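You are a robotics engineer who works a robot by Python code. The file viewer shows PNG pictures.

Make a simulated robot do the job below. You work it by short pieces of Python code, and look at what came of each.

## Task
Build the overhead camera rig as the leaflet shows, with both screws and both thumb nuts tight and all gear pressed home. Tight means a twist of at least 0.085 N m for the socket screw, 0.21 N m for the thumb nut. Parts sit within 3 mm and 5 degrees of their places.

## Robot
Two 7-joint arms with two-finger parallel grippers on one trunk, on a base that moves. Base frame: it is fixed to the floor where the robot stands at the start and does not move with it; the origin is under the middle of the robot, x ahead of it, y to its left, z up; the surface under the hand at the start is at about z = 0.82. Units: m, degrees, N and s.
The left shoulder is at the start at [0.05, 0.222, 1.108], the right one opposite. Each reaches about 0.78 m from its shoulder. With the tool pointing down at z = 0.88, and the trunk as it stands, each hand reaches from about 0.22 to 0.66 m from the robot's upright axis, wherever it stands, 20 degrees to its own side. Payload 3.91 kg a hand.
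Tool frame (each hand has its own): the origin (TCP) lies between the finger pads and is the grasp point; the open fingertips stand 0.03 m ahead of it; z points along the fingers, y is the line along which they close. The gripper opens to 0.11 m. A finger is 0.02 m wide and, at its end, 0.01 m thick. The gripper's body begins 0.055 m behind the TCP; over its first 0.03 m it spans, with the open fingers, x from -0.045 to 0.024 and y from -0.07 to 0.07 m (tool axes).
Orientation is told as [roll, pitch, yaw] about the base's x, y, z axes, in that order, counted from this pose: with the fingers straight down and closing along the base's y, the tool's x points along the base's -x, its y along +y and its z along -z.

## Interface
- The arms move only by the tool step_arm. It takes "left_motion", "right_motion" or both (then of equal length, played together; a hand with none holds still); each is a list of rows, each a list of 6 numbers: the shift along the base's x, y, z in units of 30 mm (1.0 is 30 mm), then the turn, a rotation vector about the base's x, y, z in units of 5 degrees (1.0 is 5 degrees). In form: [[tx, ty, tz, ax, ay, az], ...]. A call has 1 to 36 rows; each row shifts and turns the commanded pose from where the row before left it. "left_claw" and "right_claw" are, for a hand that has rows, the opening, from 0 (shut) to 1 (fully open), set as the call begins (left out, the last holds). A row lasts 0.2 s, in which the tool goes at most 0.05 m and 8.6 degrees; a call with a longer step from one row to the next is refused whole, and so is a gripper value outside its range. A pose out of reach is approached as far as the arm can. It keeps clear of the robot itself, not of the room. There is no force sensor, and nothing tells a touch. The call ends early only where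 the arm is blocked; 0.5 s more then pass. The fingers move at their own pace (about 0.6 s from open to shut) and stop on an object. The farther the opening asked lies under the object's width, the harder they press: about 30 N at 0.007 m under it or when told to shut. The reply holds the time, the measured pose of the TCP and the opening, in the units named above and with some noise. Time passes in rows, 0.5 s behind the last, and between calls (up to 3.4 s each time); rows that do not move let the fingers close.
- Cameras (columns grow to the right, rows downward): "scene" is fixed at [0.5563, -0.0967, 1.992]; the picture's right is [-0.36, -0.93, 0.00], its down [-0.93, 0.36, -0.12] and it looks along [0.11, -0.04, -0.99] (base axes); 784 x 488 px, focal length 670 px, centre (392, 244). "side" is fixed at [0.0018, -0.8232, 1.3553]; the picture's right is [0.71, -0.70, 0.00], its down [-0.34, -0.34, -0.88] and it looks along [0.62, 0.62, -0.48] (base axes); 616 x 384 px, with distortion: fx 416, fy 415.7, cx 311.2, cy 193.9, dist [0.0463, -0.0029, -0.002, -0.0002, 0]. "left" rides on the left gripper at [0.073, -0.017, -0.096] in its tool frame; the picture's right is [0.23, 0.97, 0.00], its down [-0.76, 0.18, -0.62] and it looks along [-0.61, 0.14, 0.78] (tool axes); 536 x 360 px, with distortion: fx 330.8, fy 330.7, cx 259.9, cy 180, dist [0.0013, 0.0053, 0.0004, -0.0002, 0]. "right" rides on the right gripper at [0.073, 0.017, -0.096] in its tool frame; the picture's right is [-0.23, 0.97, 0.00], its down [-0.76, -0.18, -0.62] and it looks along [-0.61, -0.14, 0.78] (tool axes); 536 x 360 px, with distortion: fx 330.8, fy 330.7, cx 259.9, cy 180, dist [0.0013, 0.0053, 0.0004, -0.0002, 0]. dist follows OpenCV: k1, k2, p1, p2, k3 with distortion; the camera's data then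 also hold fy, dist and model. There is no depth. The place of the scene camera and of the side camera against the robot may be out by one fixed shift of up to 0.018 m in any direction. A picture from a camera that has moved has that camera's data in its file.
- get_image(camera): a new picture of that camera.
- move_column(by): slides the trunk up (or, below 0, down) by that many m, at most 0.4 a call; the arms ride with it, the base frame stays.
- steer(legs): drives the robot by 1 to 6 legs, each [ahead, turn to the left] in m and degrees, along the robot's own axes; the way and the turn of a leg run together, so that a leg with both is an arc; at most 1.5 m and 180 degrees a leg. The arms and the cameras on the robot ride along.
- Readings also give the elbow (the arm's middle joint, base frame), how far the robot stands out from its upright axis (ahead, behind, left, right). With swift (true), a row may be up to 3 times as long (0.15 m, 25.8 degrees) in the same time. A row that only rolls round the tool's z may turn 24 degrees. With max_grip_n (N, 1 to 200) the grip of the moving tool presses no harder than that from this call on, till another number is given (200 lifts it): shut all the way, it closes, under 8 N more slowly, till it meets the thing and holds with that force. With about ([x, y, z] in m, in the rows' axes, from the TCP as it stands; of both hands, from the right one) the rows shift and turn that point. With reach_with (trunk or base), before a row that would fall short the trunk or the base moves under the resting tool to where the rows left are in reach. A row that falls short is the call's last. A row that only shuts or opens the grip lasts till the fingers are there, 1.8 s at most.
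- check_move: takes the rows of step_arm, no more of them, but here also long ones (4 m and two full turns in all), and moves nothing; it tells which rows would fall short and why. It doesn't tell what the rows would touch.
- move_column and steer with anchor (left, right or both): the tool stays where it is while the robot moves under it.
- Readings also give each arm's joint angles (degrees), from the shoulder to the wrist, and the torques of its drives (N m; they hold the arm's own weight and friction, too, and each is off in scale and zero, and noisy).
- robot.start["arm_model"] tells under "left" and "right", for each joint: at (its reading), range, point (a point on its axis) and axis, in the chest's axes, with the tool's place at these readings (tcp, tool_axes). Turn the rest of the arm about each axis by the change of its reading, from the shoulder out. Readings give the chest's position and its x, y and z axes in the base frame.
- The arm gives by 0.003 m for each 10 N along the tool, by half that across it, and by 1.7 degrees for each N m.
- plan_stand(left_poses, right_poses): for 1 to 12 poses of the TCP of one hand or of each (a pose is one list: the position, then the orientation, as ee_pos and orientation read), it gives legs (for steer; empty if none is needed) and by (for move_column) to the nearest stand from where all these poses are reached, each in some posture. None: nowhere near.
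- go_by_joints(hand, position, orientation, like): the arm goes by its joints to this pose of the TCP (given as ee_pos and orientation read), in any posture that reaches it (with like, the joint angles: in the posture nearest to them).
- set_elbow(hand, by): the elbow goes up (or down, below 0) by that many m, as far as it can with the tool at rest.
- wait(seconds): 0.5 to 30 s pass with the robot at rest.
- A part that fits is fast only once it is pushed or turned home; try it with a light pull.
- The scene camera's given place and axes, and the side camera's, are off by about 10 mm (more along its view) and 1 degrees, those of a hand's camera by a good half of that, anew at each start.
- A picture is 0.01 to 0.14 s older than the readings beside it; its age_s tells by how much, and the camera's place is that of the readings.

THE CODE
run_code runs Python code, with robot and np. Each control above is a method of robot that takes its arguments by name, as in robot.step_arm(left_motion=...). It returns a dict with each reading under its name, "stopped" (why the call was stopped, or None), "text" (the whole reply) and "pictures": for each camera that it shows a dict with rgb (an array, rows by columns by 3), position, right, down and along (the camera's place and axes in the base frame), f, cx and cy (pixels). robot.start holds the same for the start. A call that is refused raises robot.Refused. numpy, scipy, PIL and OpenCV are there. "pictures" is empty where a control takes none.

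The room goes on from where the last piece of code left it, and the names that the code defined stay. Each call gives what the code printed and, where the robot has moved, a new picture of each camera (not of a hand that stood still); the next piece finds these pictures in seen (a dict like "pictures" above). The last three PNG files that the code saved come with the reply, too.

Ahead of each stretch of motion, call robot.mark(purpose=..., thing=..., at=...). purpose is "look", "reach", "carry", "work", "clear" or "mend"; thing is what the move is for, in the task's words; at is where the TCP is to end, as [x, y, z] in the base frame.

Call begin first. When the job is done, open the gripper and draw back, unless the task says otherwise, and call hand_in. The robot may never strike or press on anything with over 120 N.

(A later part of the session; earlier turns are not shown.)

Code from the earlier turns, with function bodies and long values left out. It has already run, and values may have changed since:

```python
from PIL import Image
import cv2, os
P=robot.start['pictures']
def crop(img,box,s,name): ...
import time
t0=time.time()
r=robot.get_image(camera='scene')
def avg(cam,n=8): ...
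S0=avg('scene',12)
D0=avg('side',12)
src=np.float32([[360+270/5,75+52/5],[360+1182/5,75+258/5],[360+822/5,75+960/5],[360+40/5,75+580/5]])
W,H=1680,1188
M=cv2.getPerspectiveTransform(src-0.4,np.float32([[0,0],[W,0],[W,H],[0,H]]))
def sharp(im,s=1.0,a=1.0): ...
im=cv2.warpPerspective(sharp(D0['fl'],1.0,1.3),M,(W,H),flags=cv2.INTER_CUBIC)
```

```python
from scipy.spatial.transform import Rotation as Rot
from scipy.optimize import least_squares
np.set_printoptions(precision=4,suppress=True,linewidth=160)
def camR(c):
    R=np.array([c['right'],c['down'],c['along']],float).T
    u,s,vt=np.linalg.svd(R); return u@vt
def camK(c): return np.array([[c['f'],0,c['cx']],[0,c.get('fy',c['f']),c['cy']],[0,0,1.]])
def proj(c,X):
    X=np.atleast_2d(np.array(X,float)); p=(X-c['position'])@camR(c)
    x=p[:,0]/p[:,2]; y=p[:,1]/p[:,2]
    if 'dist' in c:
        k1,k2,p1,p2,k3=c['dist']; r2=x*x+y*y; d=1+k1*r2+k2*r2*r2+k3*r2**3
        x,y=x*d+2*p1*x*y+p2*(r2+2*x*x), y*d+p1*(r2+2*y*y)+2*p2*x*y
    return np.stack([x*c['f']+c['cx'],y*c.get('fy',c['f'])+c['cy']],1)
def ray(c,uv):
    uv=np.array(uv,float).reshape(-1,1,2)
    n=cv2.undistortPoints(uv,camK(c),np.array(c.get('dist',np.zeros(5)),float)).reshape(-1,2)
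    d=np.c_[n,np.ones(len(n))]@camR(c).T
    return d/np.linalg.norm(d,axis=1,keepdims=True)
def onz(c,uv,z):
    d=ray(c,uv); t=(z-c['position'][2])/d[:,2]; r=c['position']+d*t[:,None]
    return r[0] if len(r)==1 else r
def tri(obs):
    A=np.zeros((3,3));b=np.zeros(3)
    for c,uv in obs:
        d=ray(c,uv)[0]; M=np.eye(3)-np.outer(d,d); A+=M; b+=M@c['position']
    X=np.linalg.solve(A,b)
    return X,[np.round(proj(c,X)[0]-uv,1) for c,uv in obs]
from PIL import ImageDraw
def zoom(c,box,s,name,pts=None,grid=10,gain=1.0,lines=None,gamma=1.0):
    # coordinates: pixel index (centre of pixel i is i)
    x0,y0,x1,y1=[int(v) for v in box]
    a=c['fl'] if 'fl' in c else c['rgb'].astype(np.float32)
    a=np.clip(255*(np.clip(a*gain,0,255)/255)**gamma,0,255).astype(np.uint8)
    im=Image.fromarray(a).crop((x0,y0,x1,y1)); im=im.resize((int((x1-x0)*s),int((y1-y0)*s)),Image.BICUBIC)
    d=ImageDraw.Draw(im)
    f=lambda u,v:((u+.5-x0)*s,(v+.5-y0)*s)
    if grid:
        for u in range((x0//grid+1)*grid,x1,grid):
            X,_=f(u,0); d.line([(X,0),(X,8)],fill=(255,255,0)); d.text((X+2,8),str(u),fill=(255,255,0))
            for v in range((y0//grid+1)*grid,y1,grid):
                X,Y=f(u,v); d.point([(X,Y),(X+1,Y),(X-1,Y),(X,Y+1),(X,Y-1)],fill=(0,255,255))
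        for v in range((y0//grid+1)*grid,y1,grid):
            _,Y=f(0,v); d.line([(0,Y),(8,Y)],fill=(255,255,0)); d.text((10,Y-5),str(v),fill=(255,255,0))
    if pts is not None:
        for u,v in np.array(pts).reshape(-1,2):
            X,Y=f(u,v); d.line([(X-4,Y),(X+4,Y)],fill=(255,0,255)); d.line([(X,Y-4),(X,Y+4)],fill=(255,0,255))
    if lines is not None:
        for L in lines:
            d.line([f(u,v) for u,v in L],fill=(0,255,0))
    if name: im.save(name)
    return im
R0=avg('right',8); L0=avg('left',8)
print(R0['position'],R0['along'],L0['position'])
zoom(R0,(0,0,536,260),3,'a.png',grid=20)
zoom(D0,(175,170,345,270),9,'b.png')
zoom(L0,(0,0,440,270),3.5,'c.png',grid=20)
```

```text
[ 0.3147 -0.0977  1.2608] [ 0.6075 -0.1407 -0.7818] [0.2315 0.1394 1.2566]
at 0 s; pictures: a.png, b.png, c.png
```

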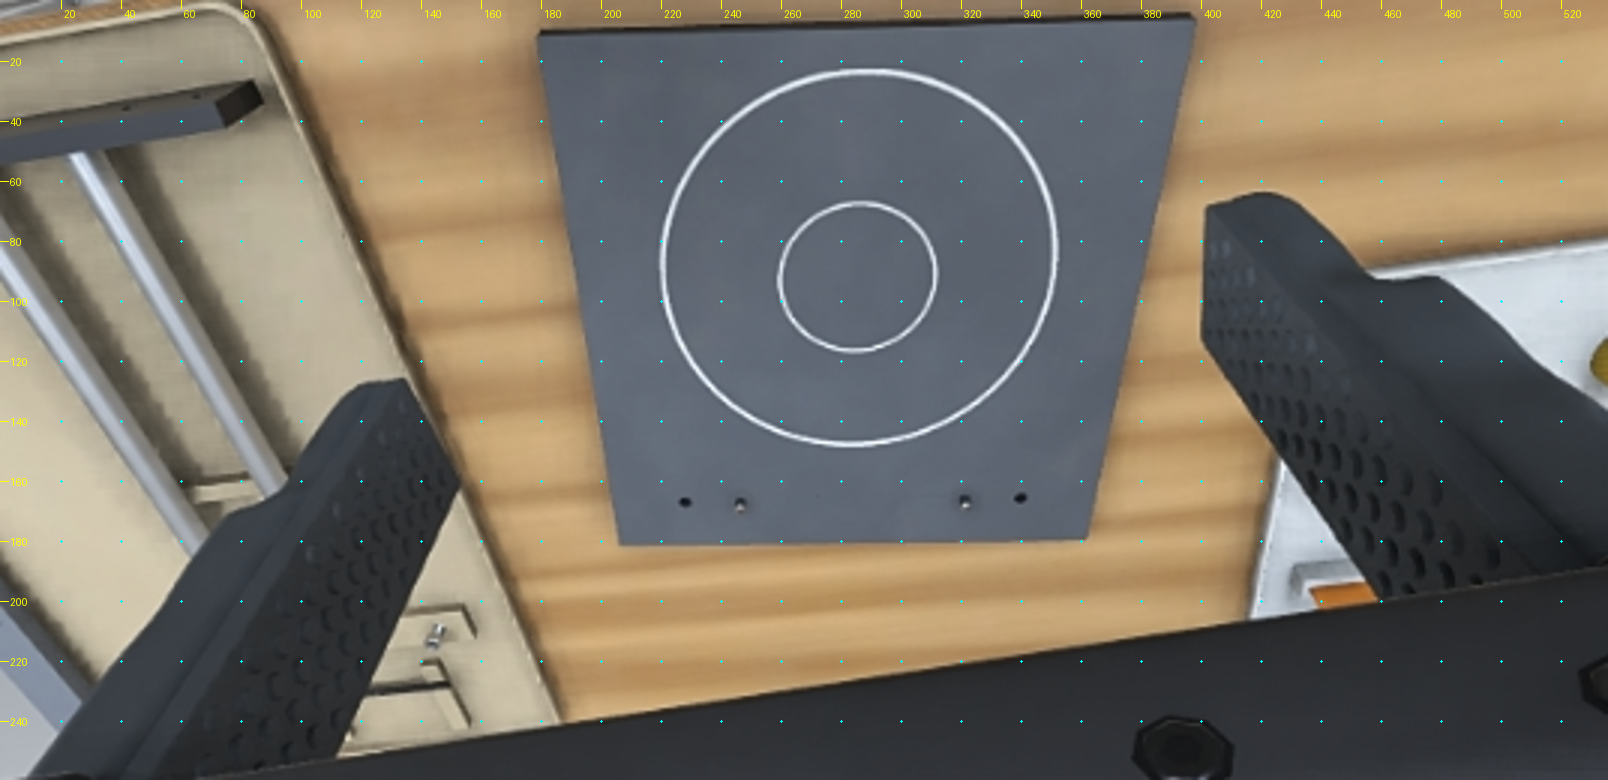

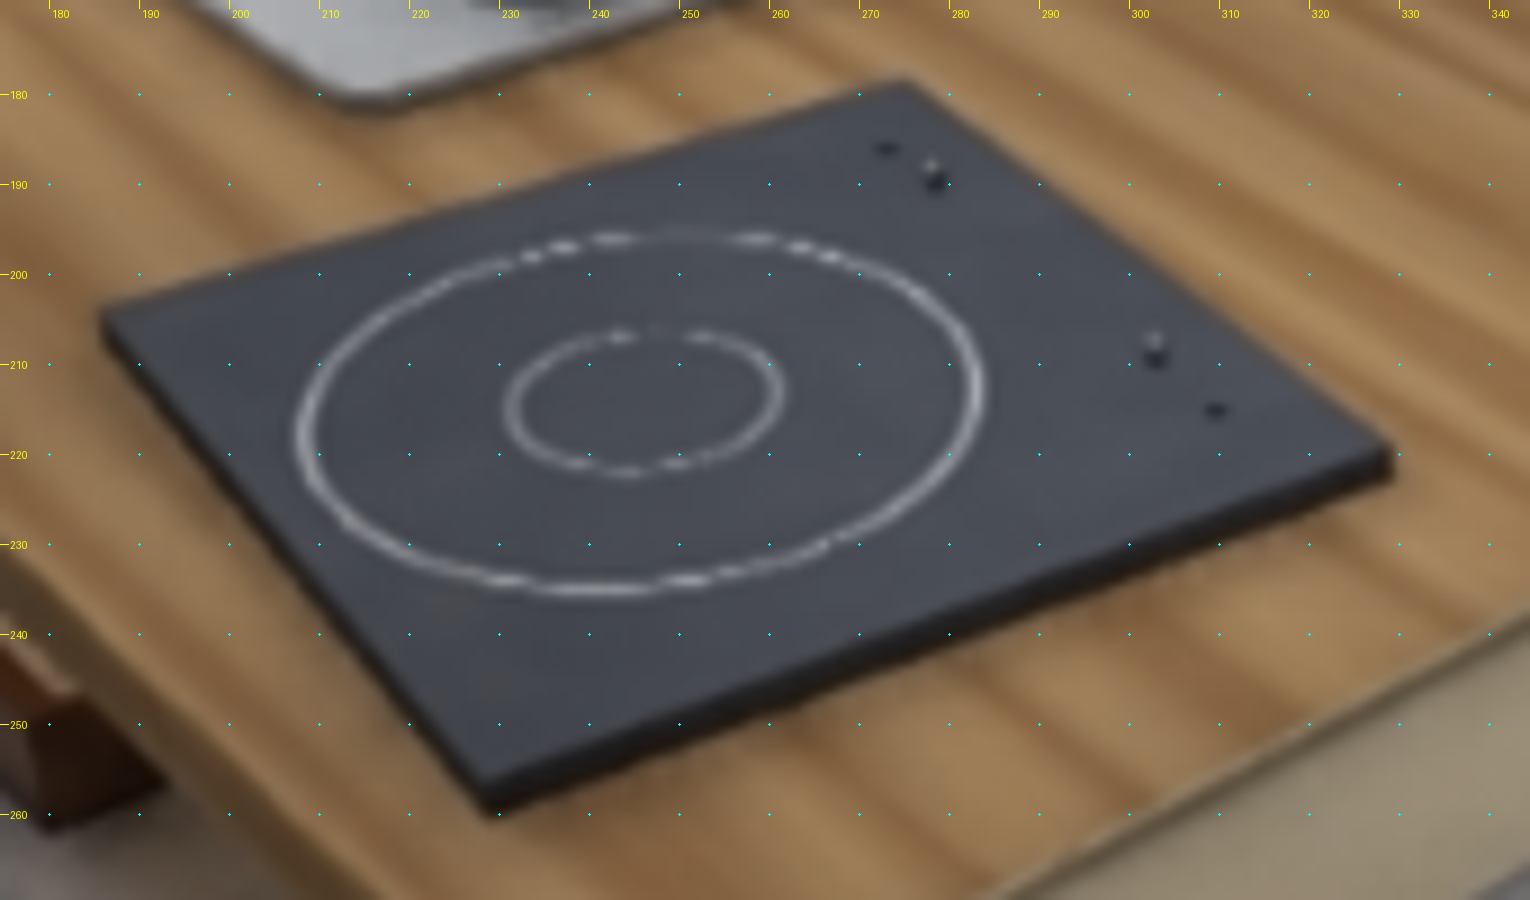

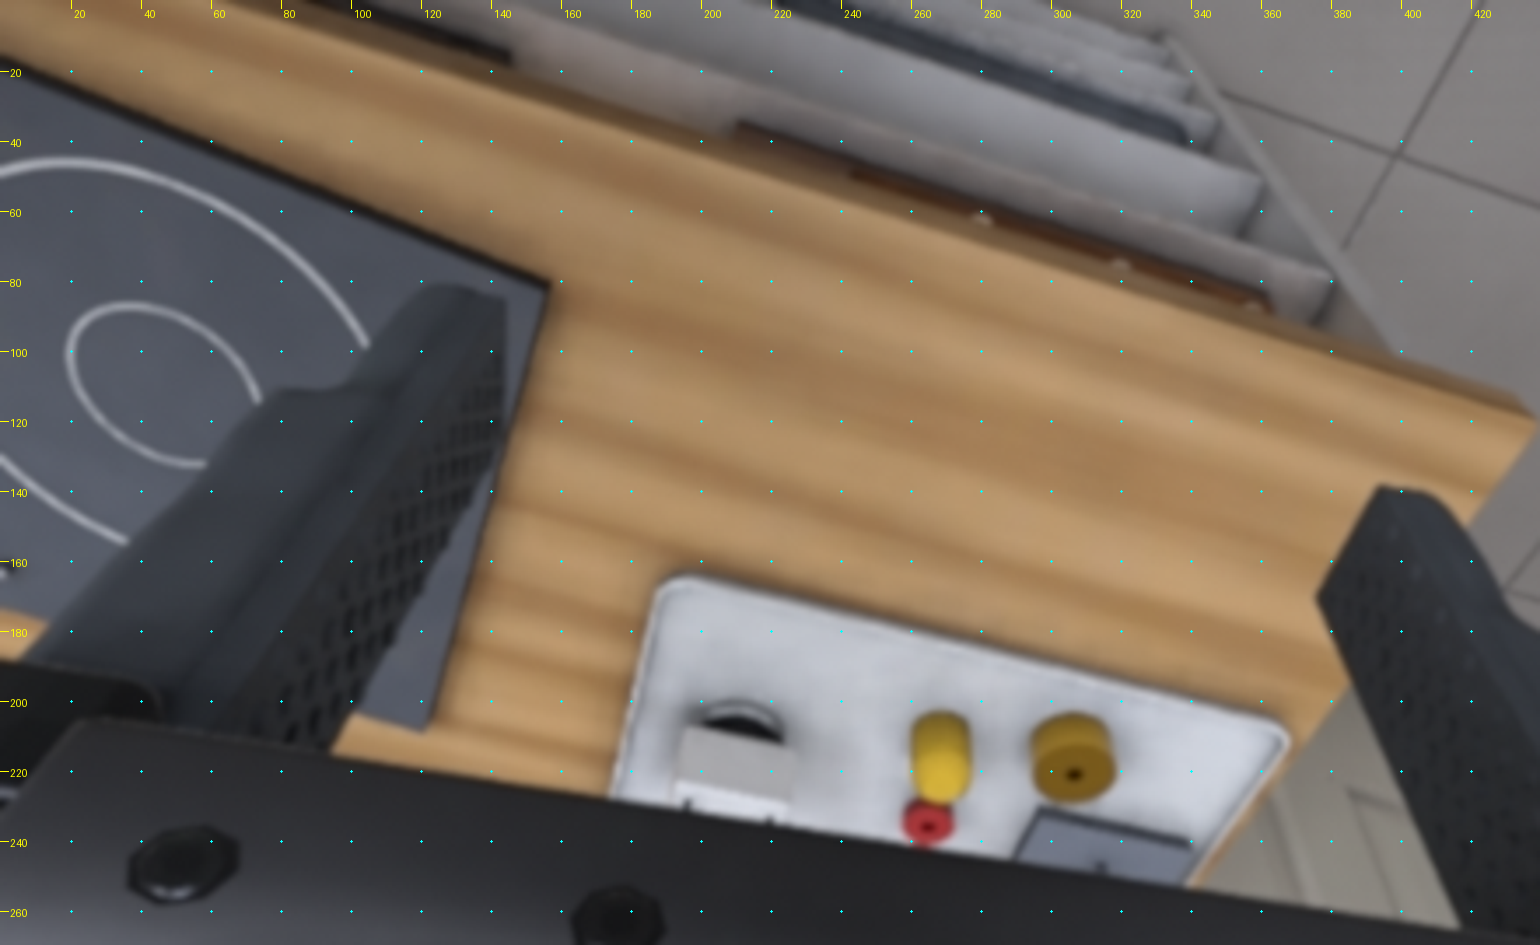

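```python
def gray(c):
    a=c['fl'] if 'fl' in c else c['rgb'].astype(np.float32)
    return a.mean(2).astype(np.float32)
def blob(c,uv,r=4,sign=-1,ch=None):
    g=gray(c) if ch is None else ch
    u,v=uv
    for it in range(4):
        ui,vi=int(round(u)),int(round(v))
        w=g[vi-r-1:vi+r+2,ui-r-1:ui+r+2]; yy,xx=np.mgrid[vi-r-1:vi+r+2,ui-r-1:ui+r+2]
        d=np.hypot(xx-u,yy-v); bg=np.median(w[(d>r-0.5)&(d<r+1)])
        ww=np.clip(sign*(w-bg),0,None)*(d<=r); ww=np.clip(ww-0.2*ww.max(),0,None)
        u,v=(ww*xx).sum()/ww.sum(),(ww*yy).sum()/ww.sum()
    return np.array([u,v])
sc={'FL':(331.5,271.8),'FR':(477.3,246.7),'NR':(505.4,395.2),'NL':(355.7,422.2)}
sd={'FL':(275.3,178.3),'FR':(329.5,219),'NR':(228.3,256.5),'NL':(185.3,204.2)}
rr={'FL':(361.8,179),'FR':(206,181),'NR':(179,11.5),'NL':(397.7,6)}
sc['hL']=blob(S0,(356.5,285)); sc['hR']=blob(S0,(458,267))
sd['hL']=blob(D0,(273,186),3); sd['hR']=blob(D0,(309.6,215),3)
rr['hL']=blob(R0,(339.5,165.5)); rr['hR']=blob(R0,(228,167))
for k in sc:
    print(k,tri([(S0,sc[k]),(D0,sd[k]),(R0,rr[k])]), onz(S0,sc[k],0.83),onz(D0,sd[k],0.83),onz(R0,rr[k],0.83))
print(onz(L0,(156.3,82),0.83),onz(L0,(121,208),0.83))
```

```text
FL (array([ 0.6711, -0.0195,  0.8361]), [array([-5.1,  4.3]), array([ 3. , -2.2]), array([-5.5, -3.4])]) [ 0.6755 -0.03    0.83  ] [ 0.6638 -0.0146  0.83  ] [ 0.6855 -0.0098  0.83  ]
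FR (array([ 0.6237, -0.2698,  0.8321]), [array([-6.3,  3.3]), array([ 3.3, -1.4]), array([-5.4, -2. ])]) [ 0.6252 -0.2826  0.83  ] [ 0.6159 -0.2664  0.83  ] [ 0.6312 -0.2634  0.83  ]
NR (array([ 0.3724, -0.22  ,  0.8287]), [array([-6.9,  2.5]), array([ 4. , -0.8]), array([-9.2, -4.5])]) [ 0.3723 -0.2324  0.83  ] [ 0.3642 -0.2179  0.83  ] [ 0.3791 -0.2109  0.83  ]
NL (array([0.421 , 0.0307, 0.8339]), [array([-5.3,  2.9]), array([ 3.7, -2.2]), array([-8. , -6.9])]) [0.4218 0.0209 0.83  ] [0.4118 0.0335 0.83  ] [0.4315 0.0411 0.83  ]
hL (array([ 0.6352, -0.0519,  0.8367]), [array([-5. ,  3.7]), array([ 3. , -2.2]), array([-5.4, -3.7])]) [ 0.6386 -0.0621  0.83  ] [ 0.6292 -0.0459  0.83  ] [ 0.6494 -0.0434  0.83  ]
hR (array([ 0.6023, -0.2255,  0.833 ]), [array([-6.1,  3.4]), array([ 3.5, -1.7]), array([-5.5, -2.7])]) [ 0.6041 -0.238   0.83  ] [ 0.5945 -0.2216  0.83  ] [ 0.6114 -0.2194  0.83  ]
[0.4314 0.0442 0.83  ] [ 0.6804 -0.0076  0.83  ]
at 0 s; pictures: none, as the robot has not moved
```

```python
zoom(S0,(50,120,250,270),8,'a.png')
zoom(S0,(60,250,310,430),6.5,'b.png')
zoom(D0,(235,95,335,170),14,'c.png',grid=5)
```

```text
at 0 s; pictures: a.png, b.png, c.png
```

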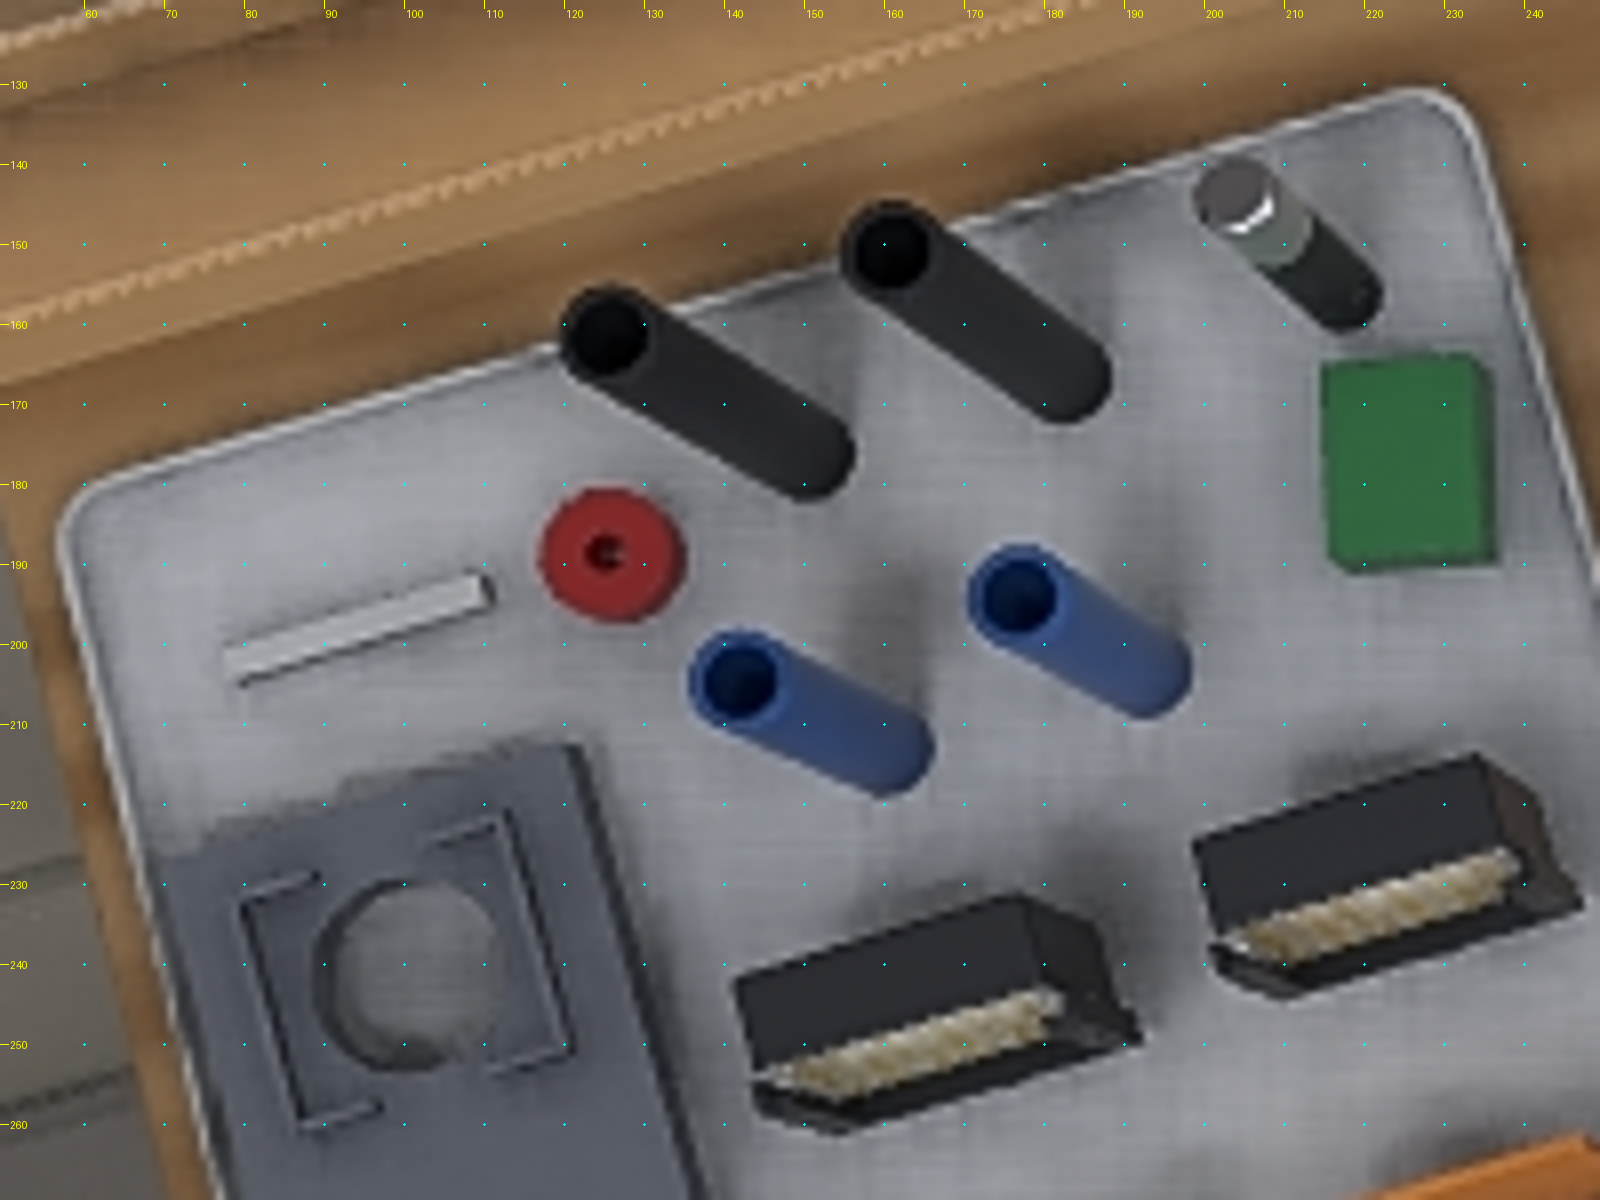

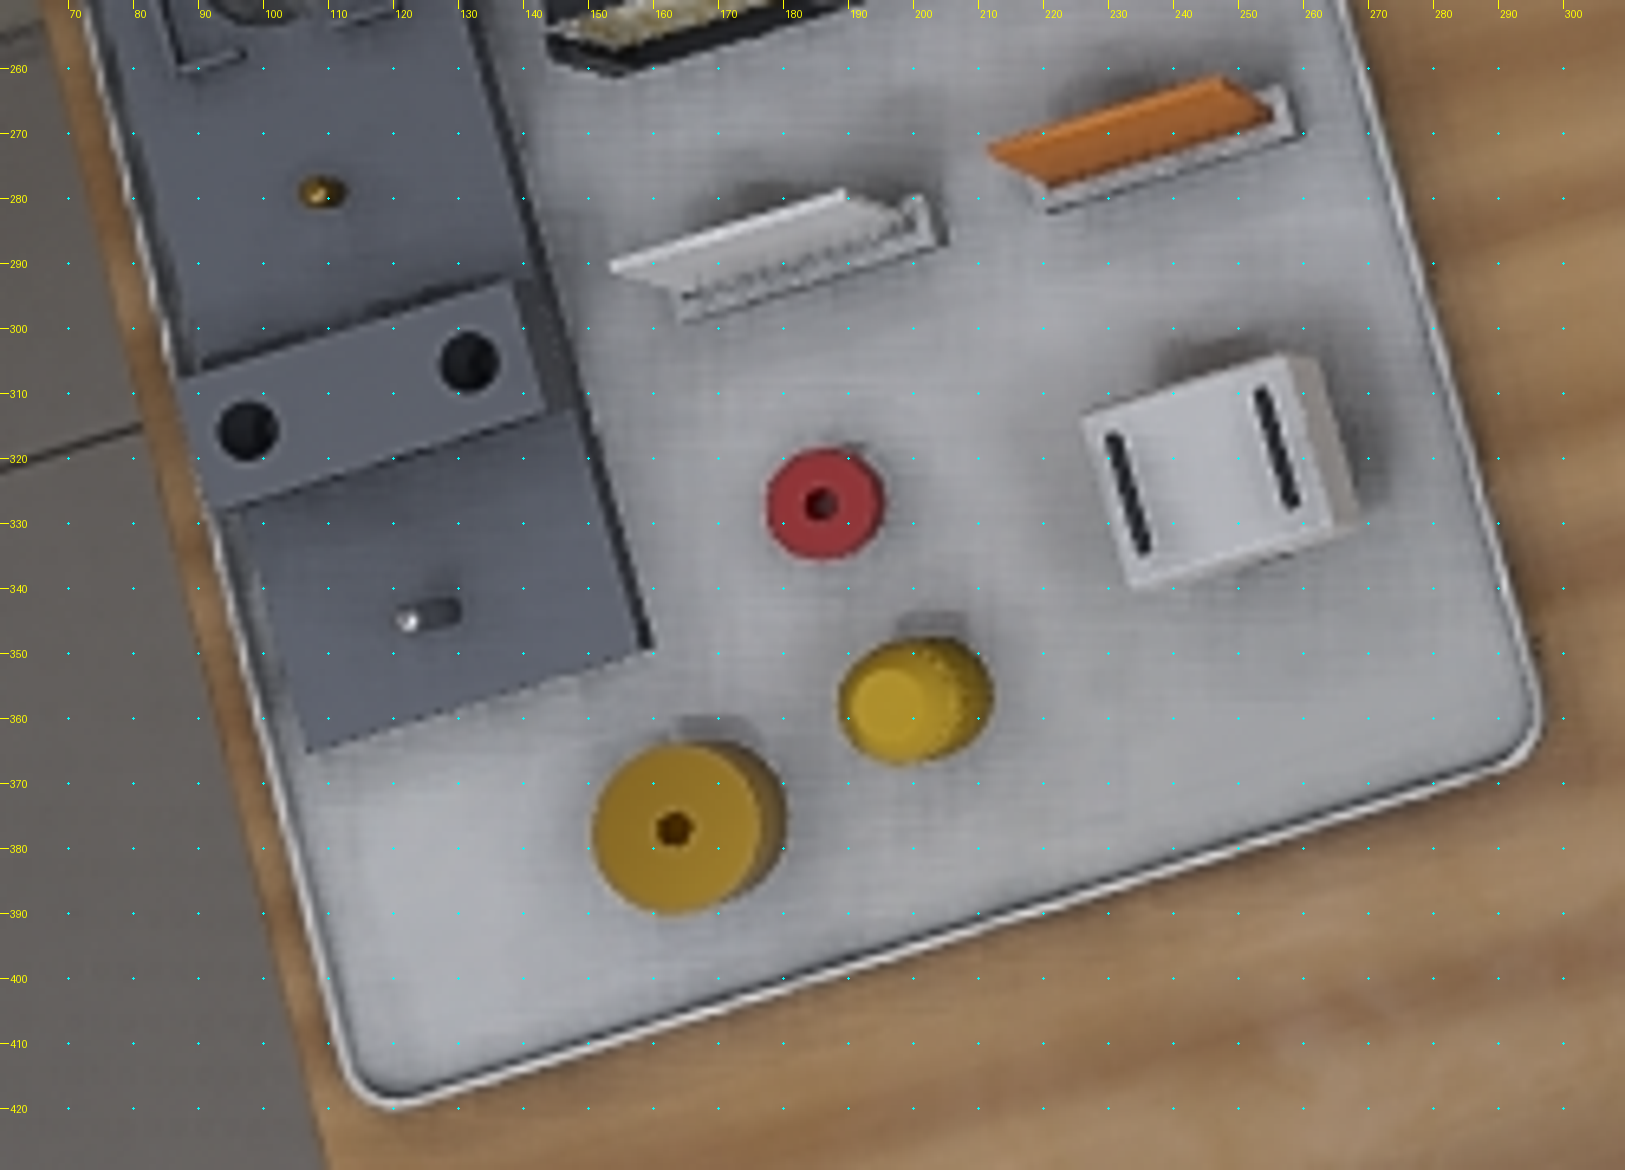

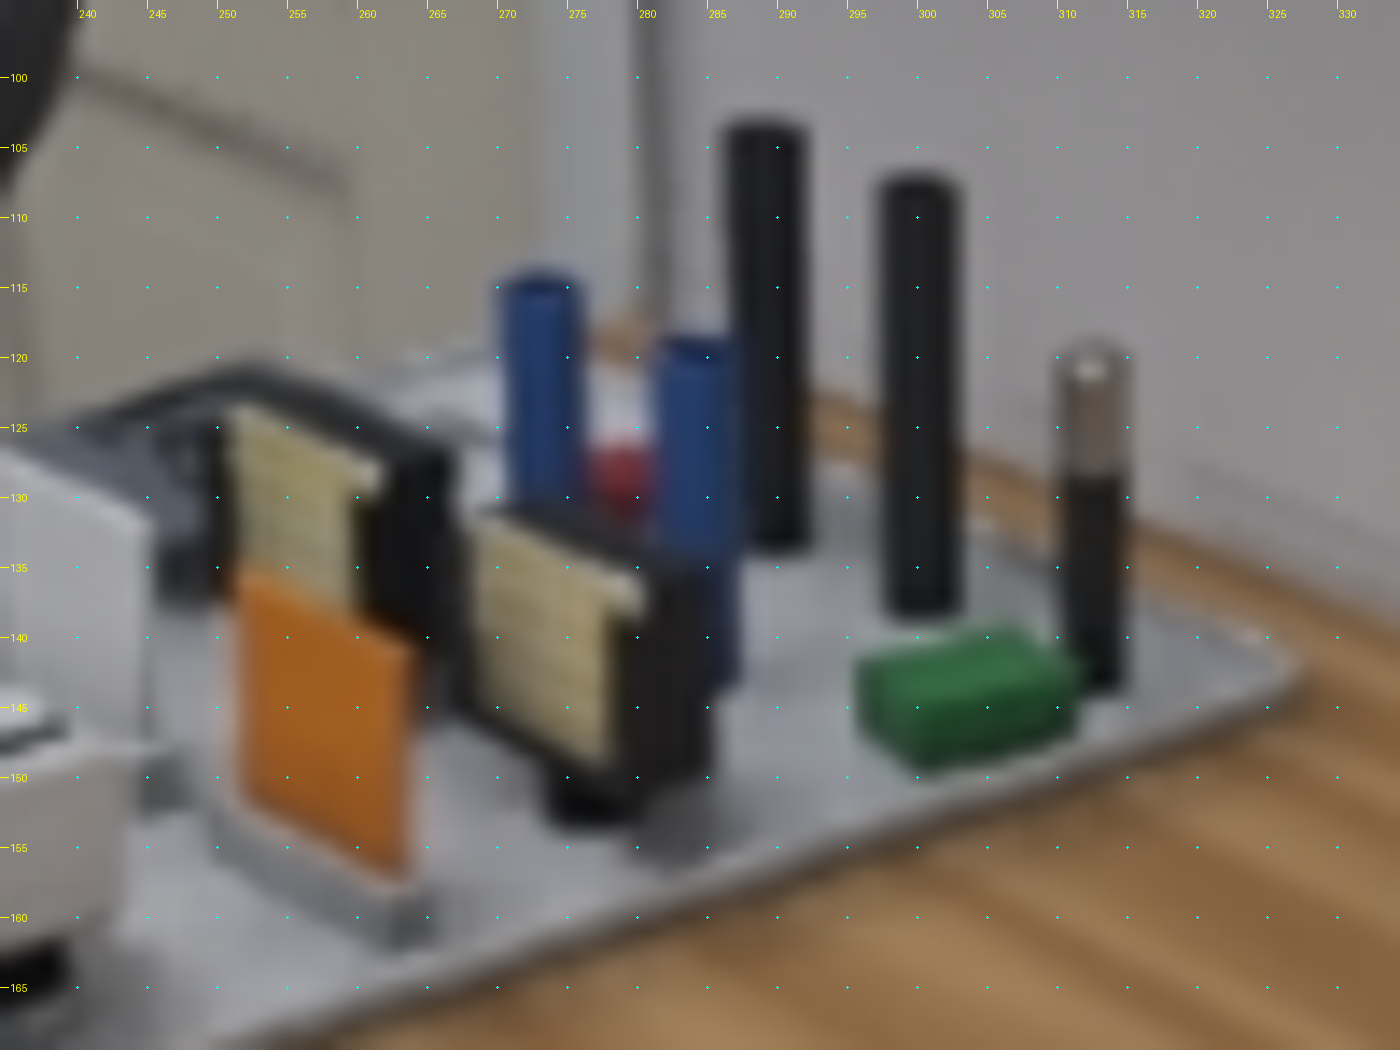

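```python
zoom(D0,(160,115,270,190),14,'a.png',grid=5)
zoom(S0,(510,105,690,280),8,'b.png')
zoom(S0,(560,260,760,400),8,'c.png')
```

```text
at 0 s; pictures: a.png, b.png, c.png
```

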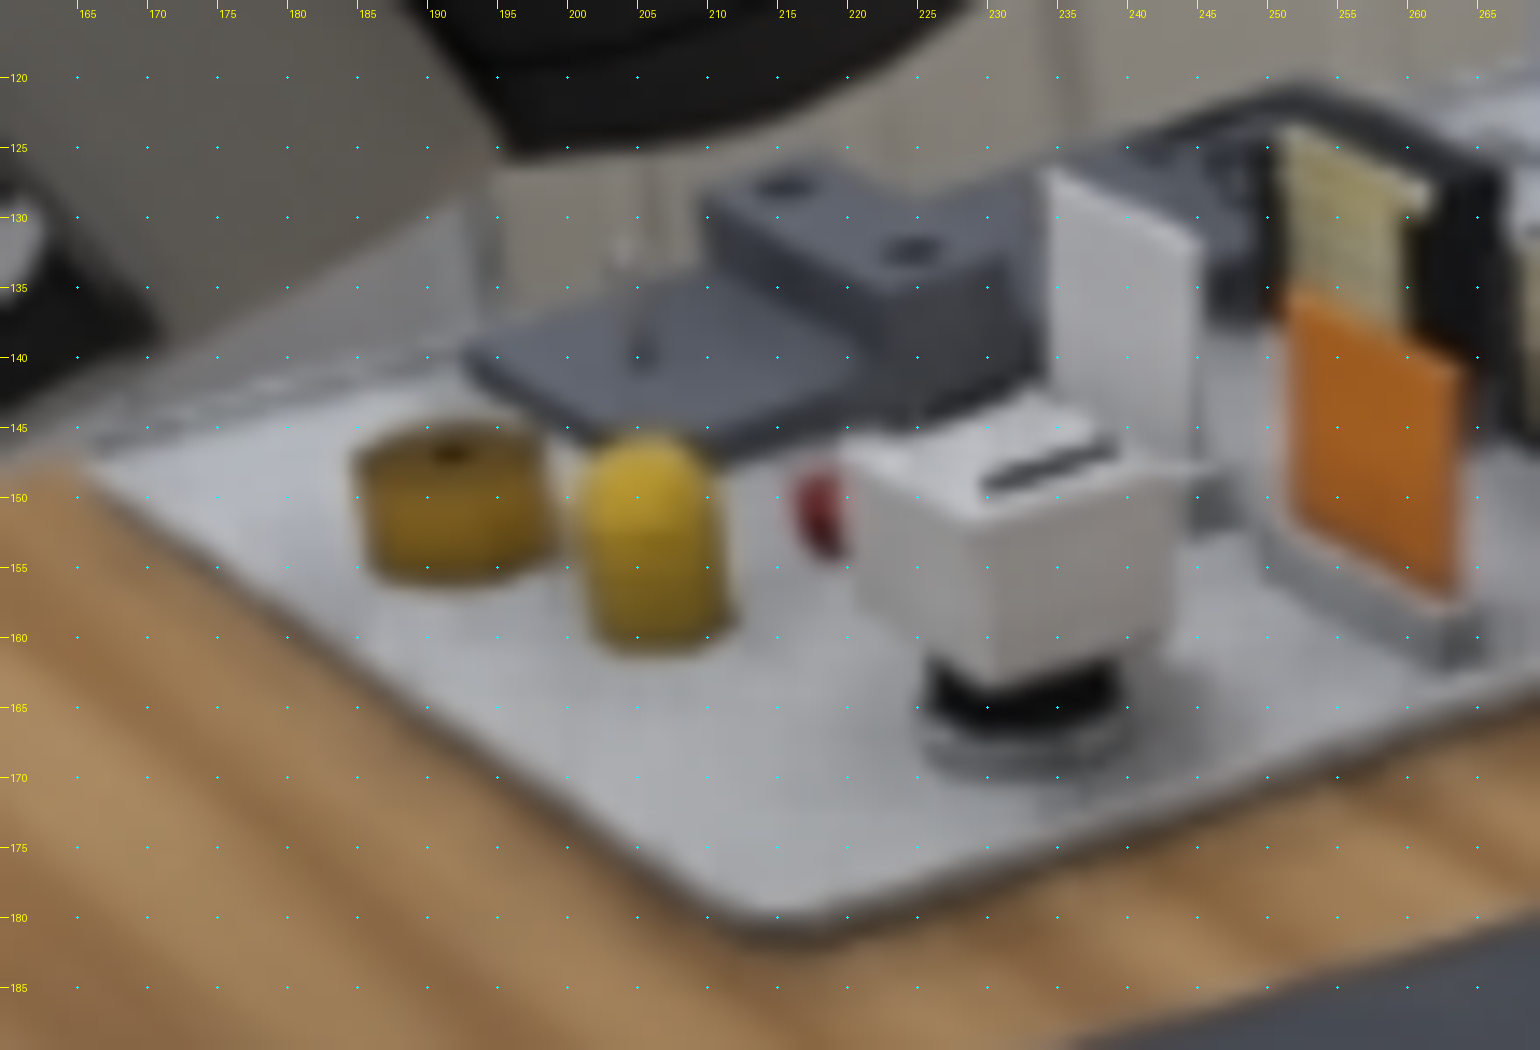

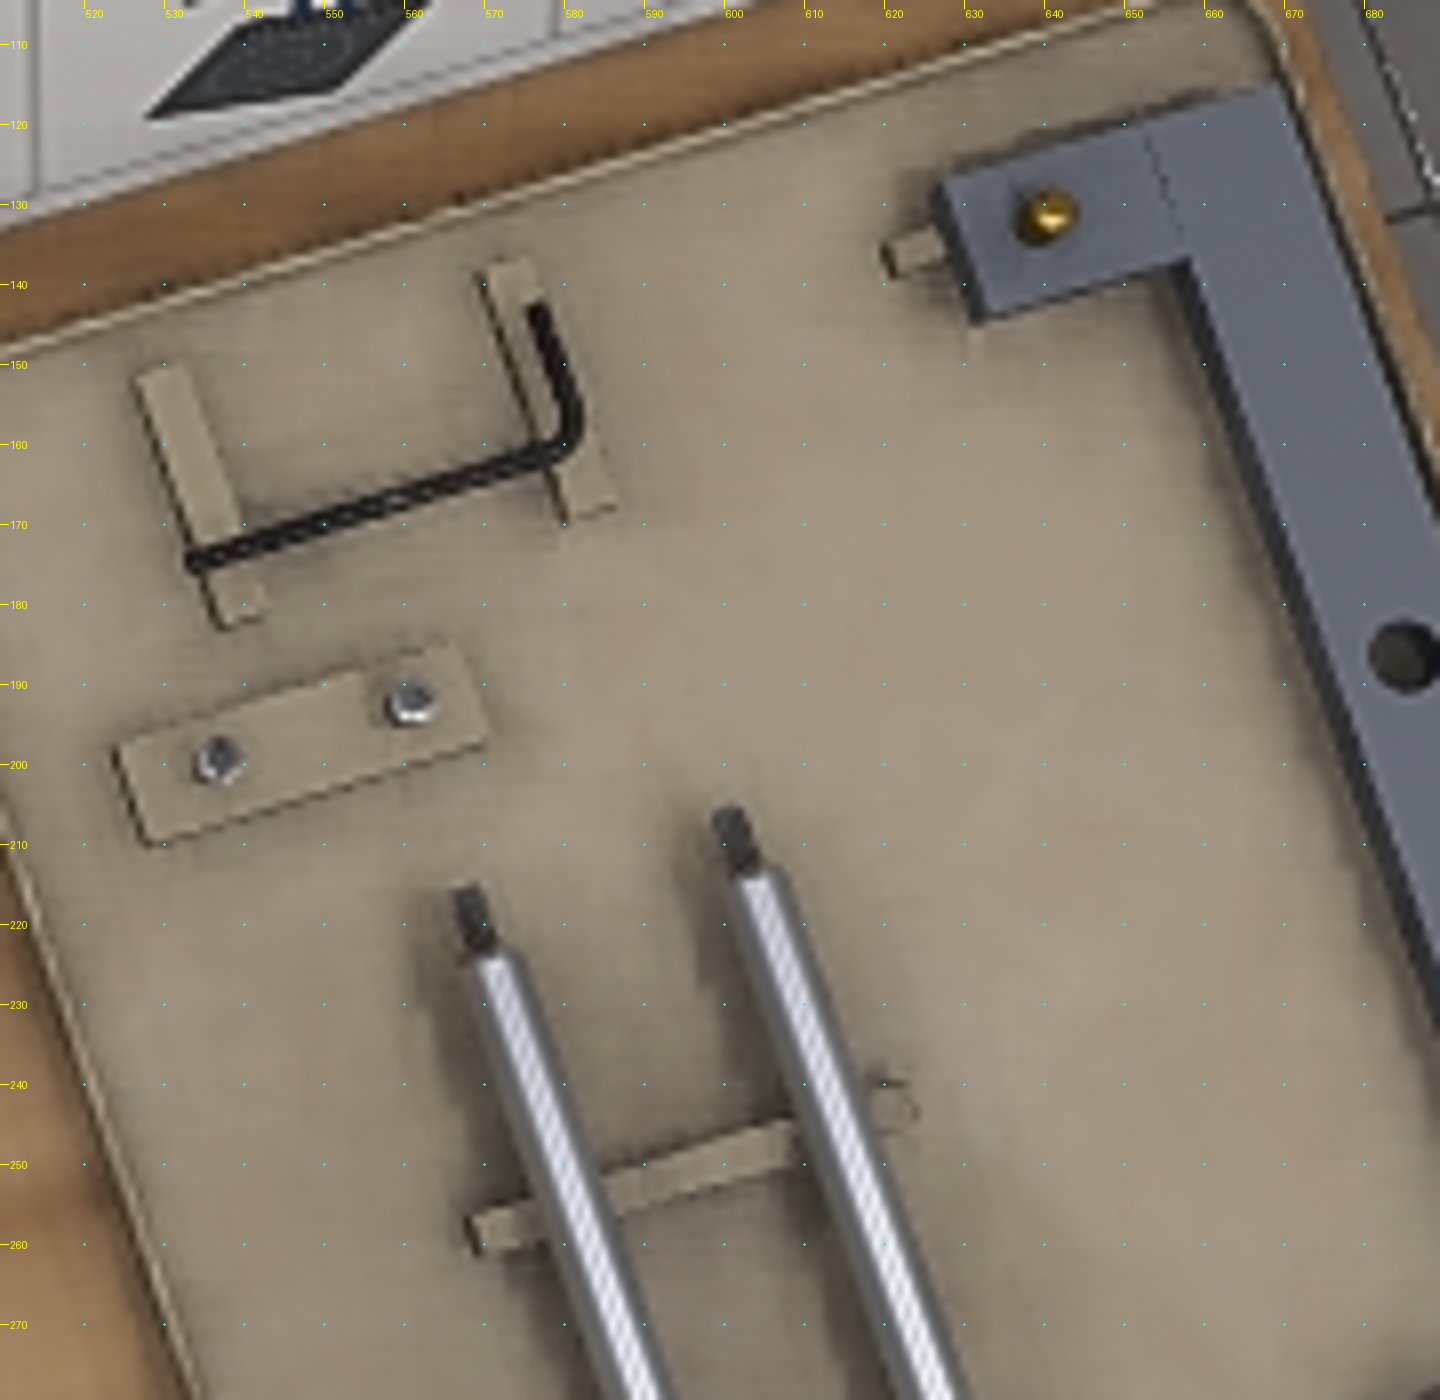

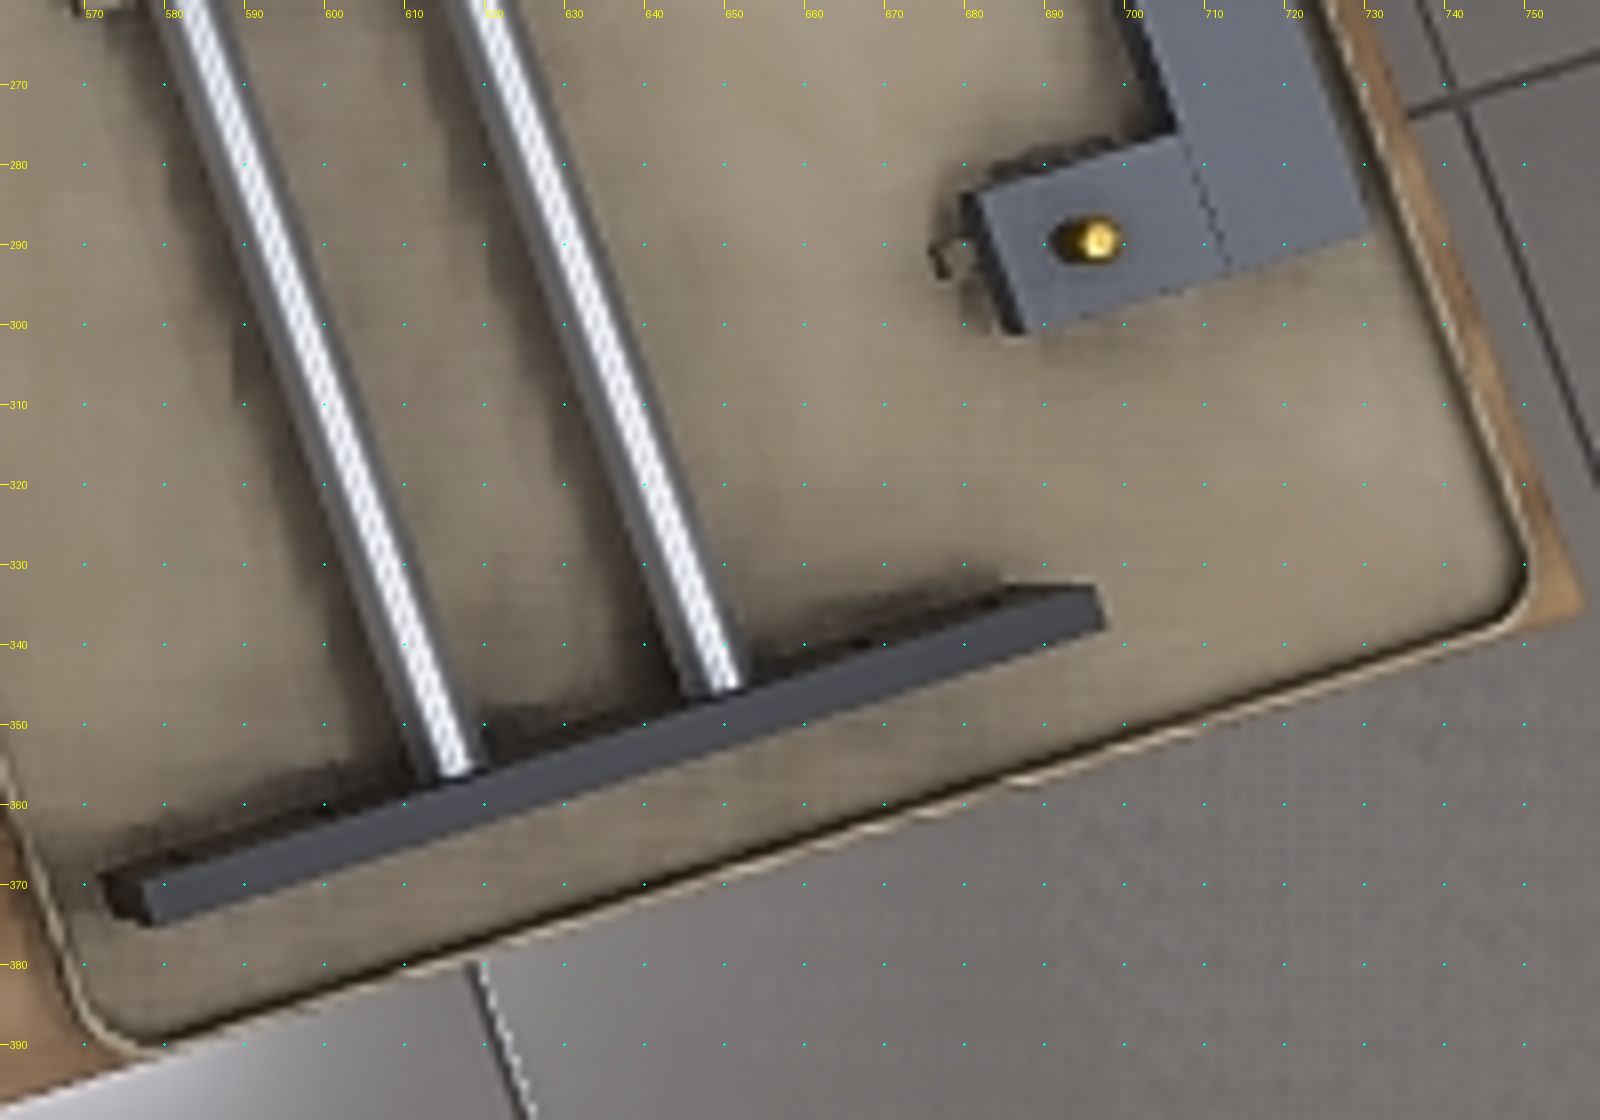

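```python
zoom(D0,(360,205,540,320),9,'a.png')
zoom(D0,(245,255,445,384),8,'b.png')
zoom(D0,(0,0,308,384),4,'c.png',grid=20,gamma=0.8)
```

```text
at 0 s; pictures: a.png, b.png, c.png
```

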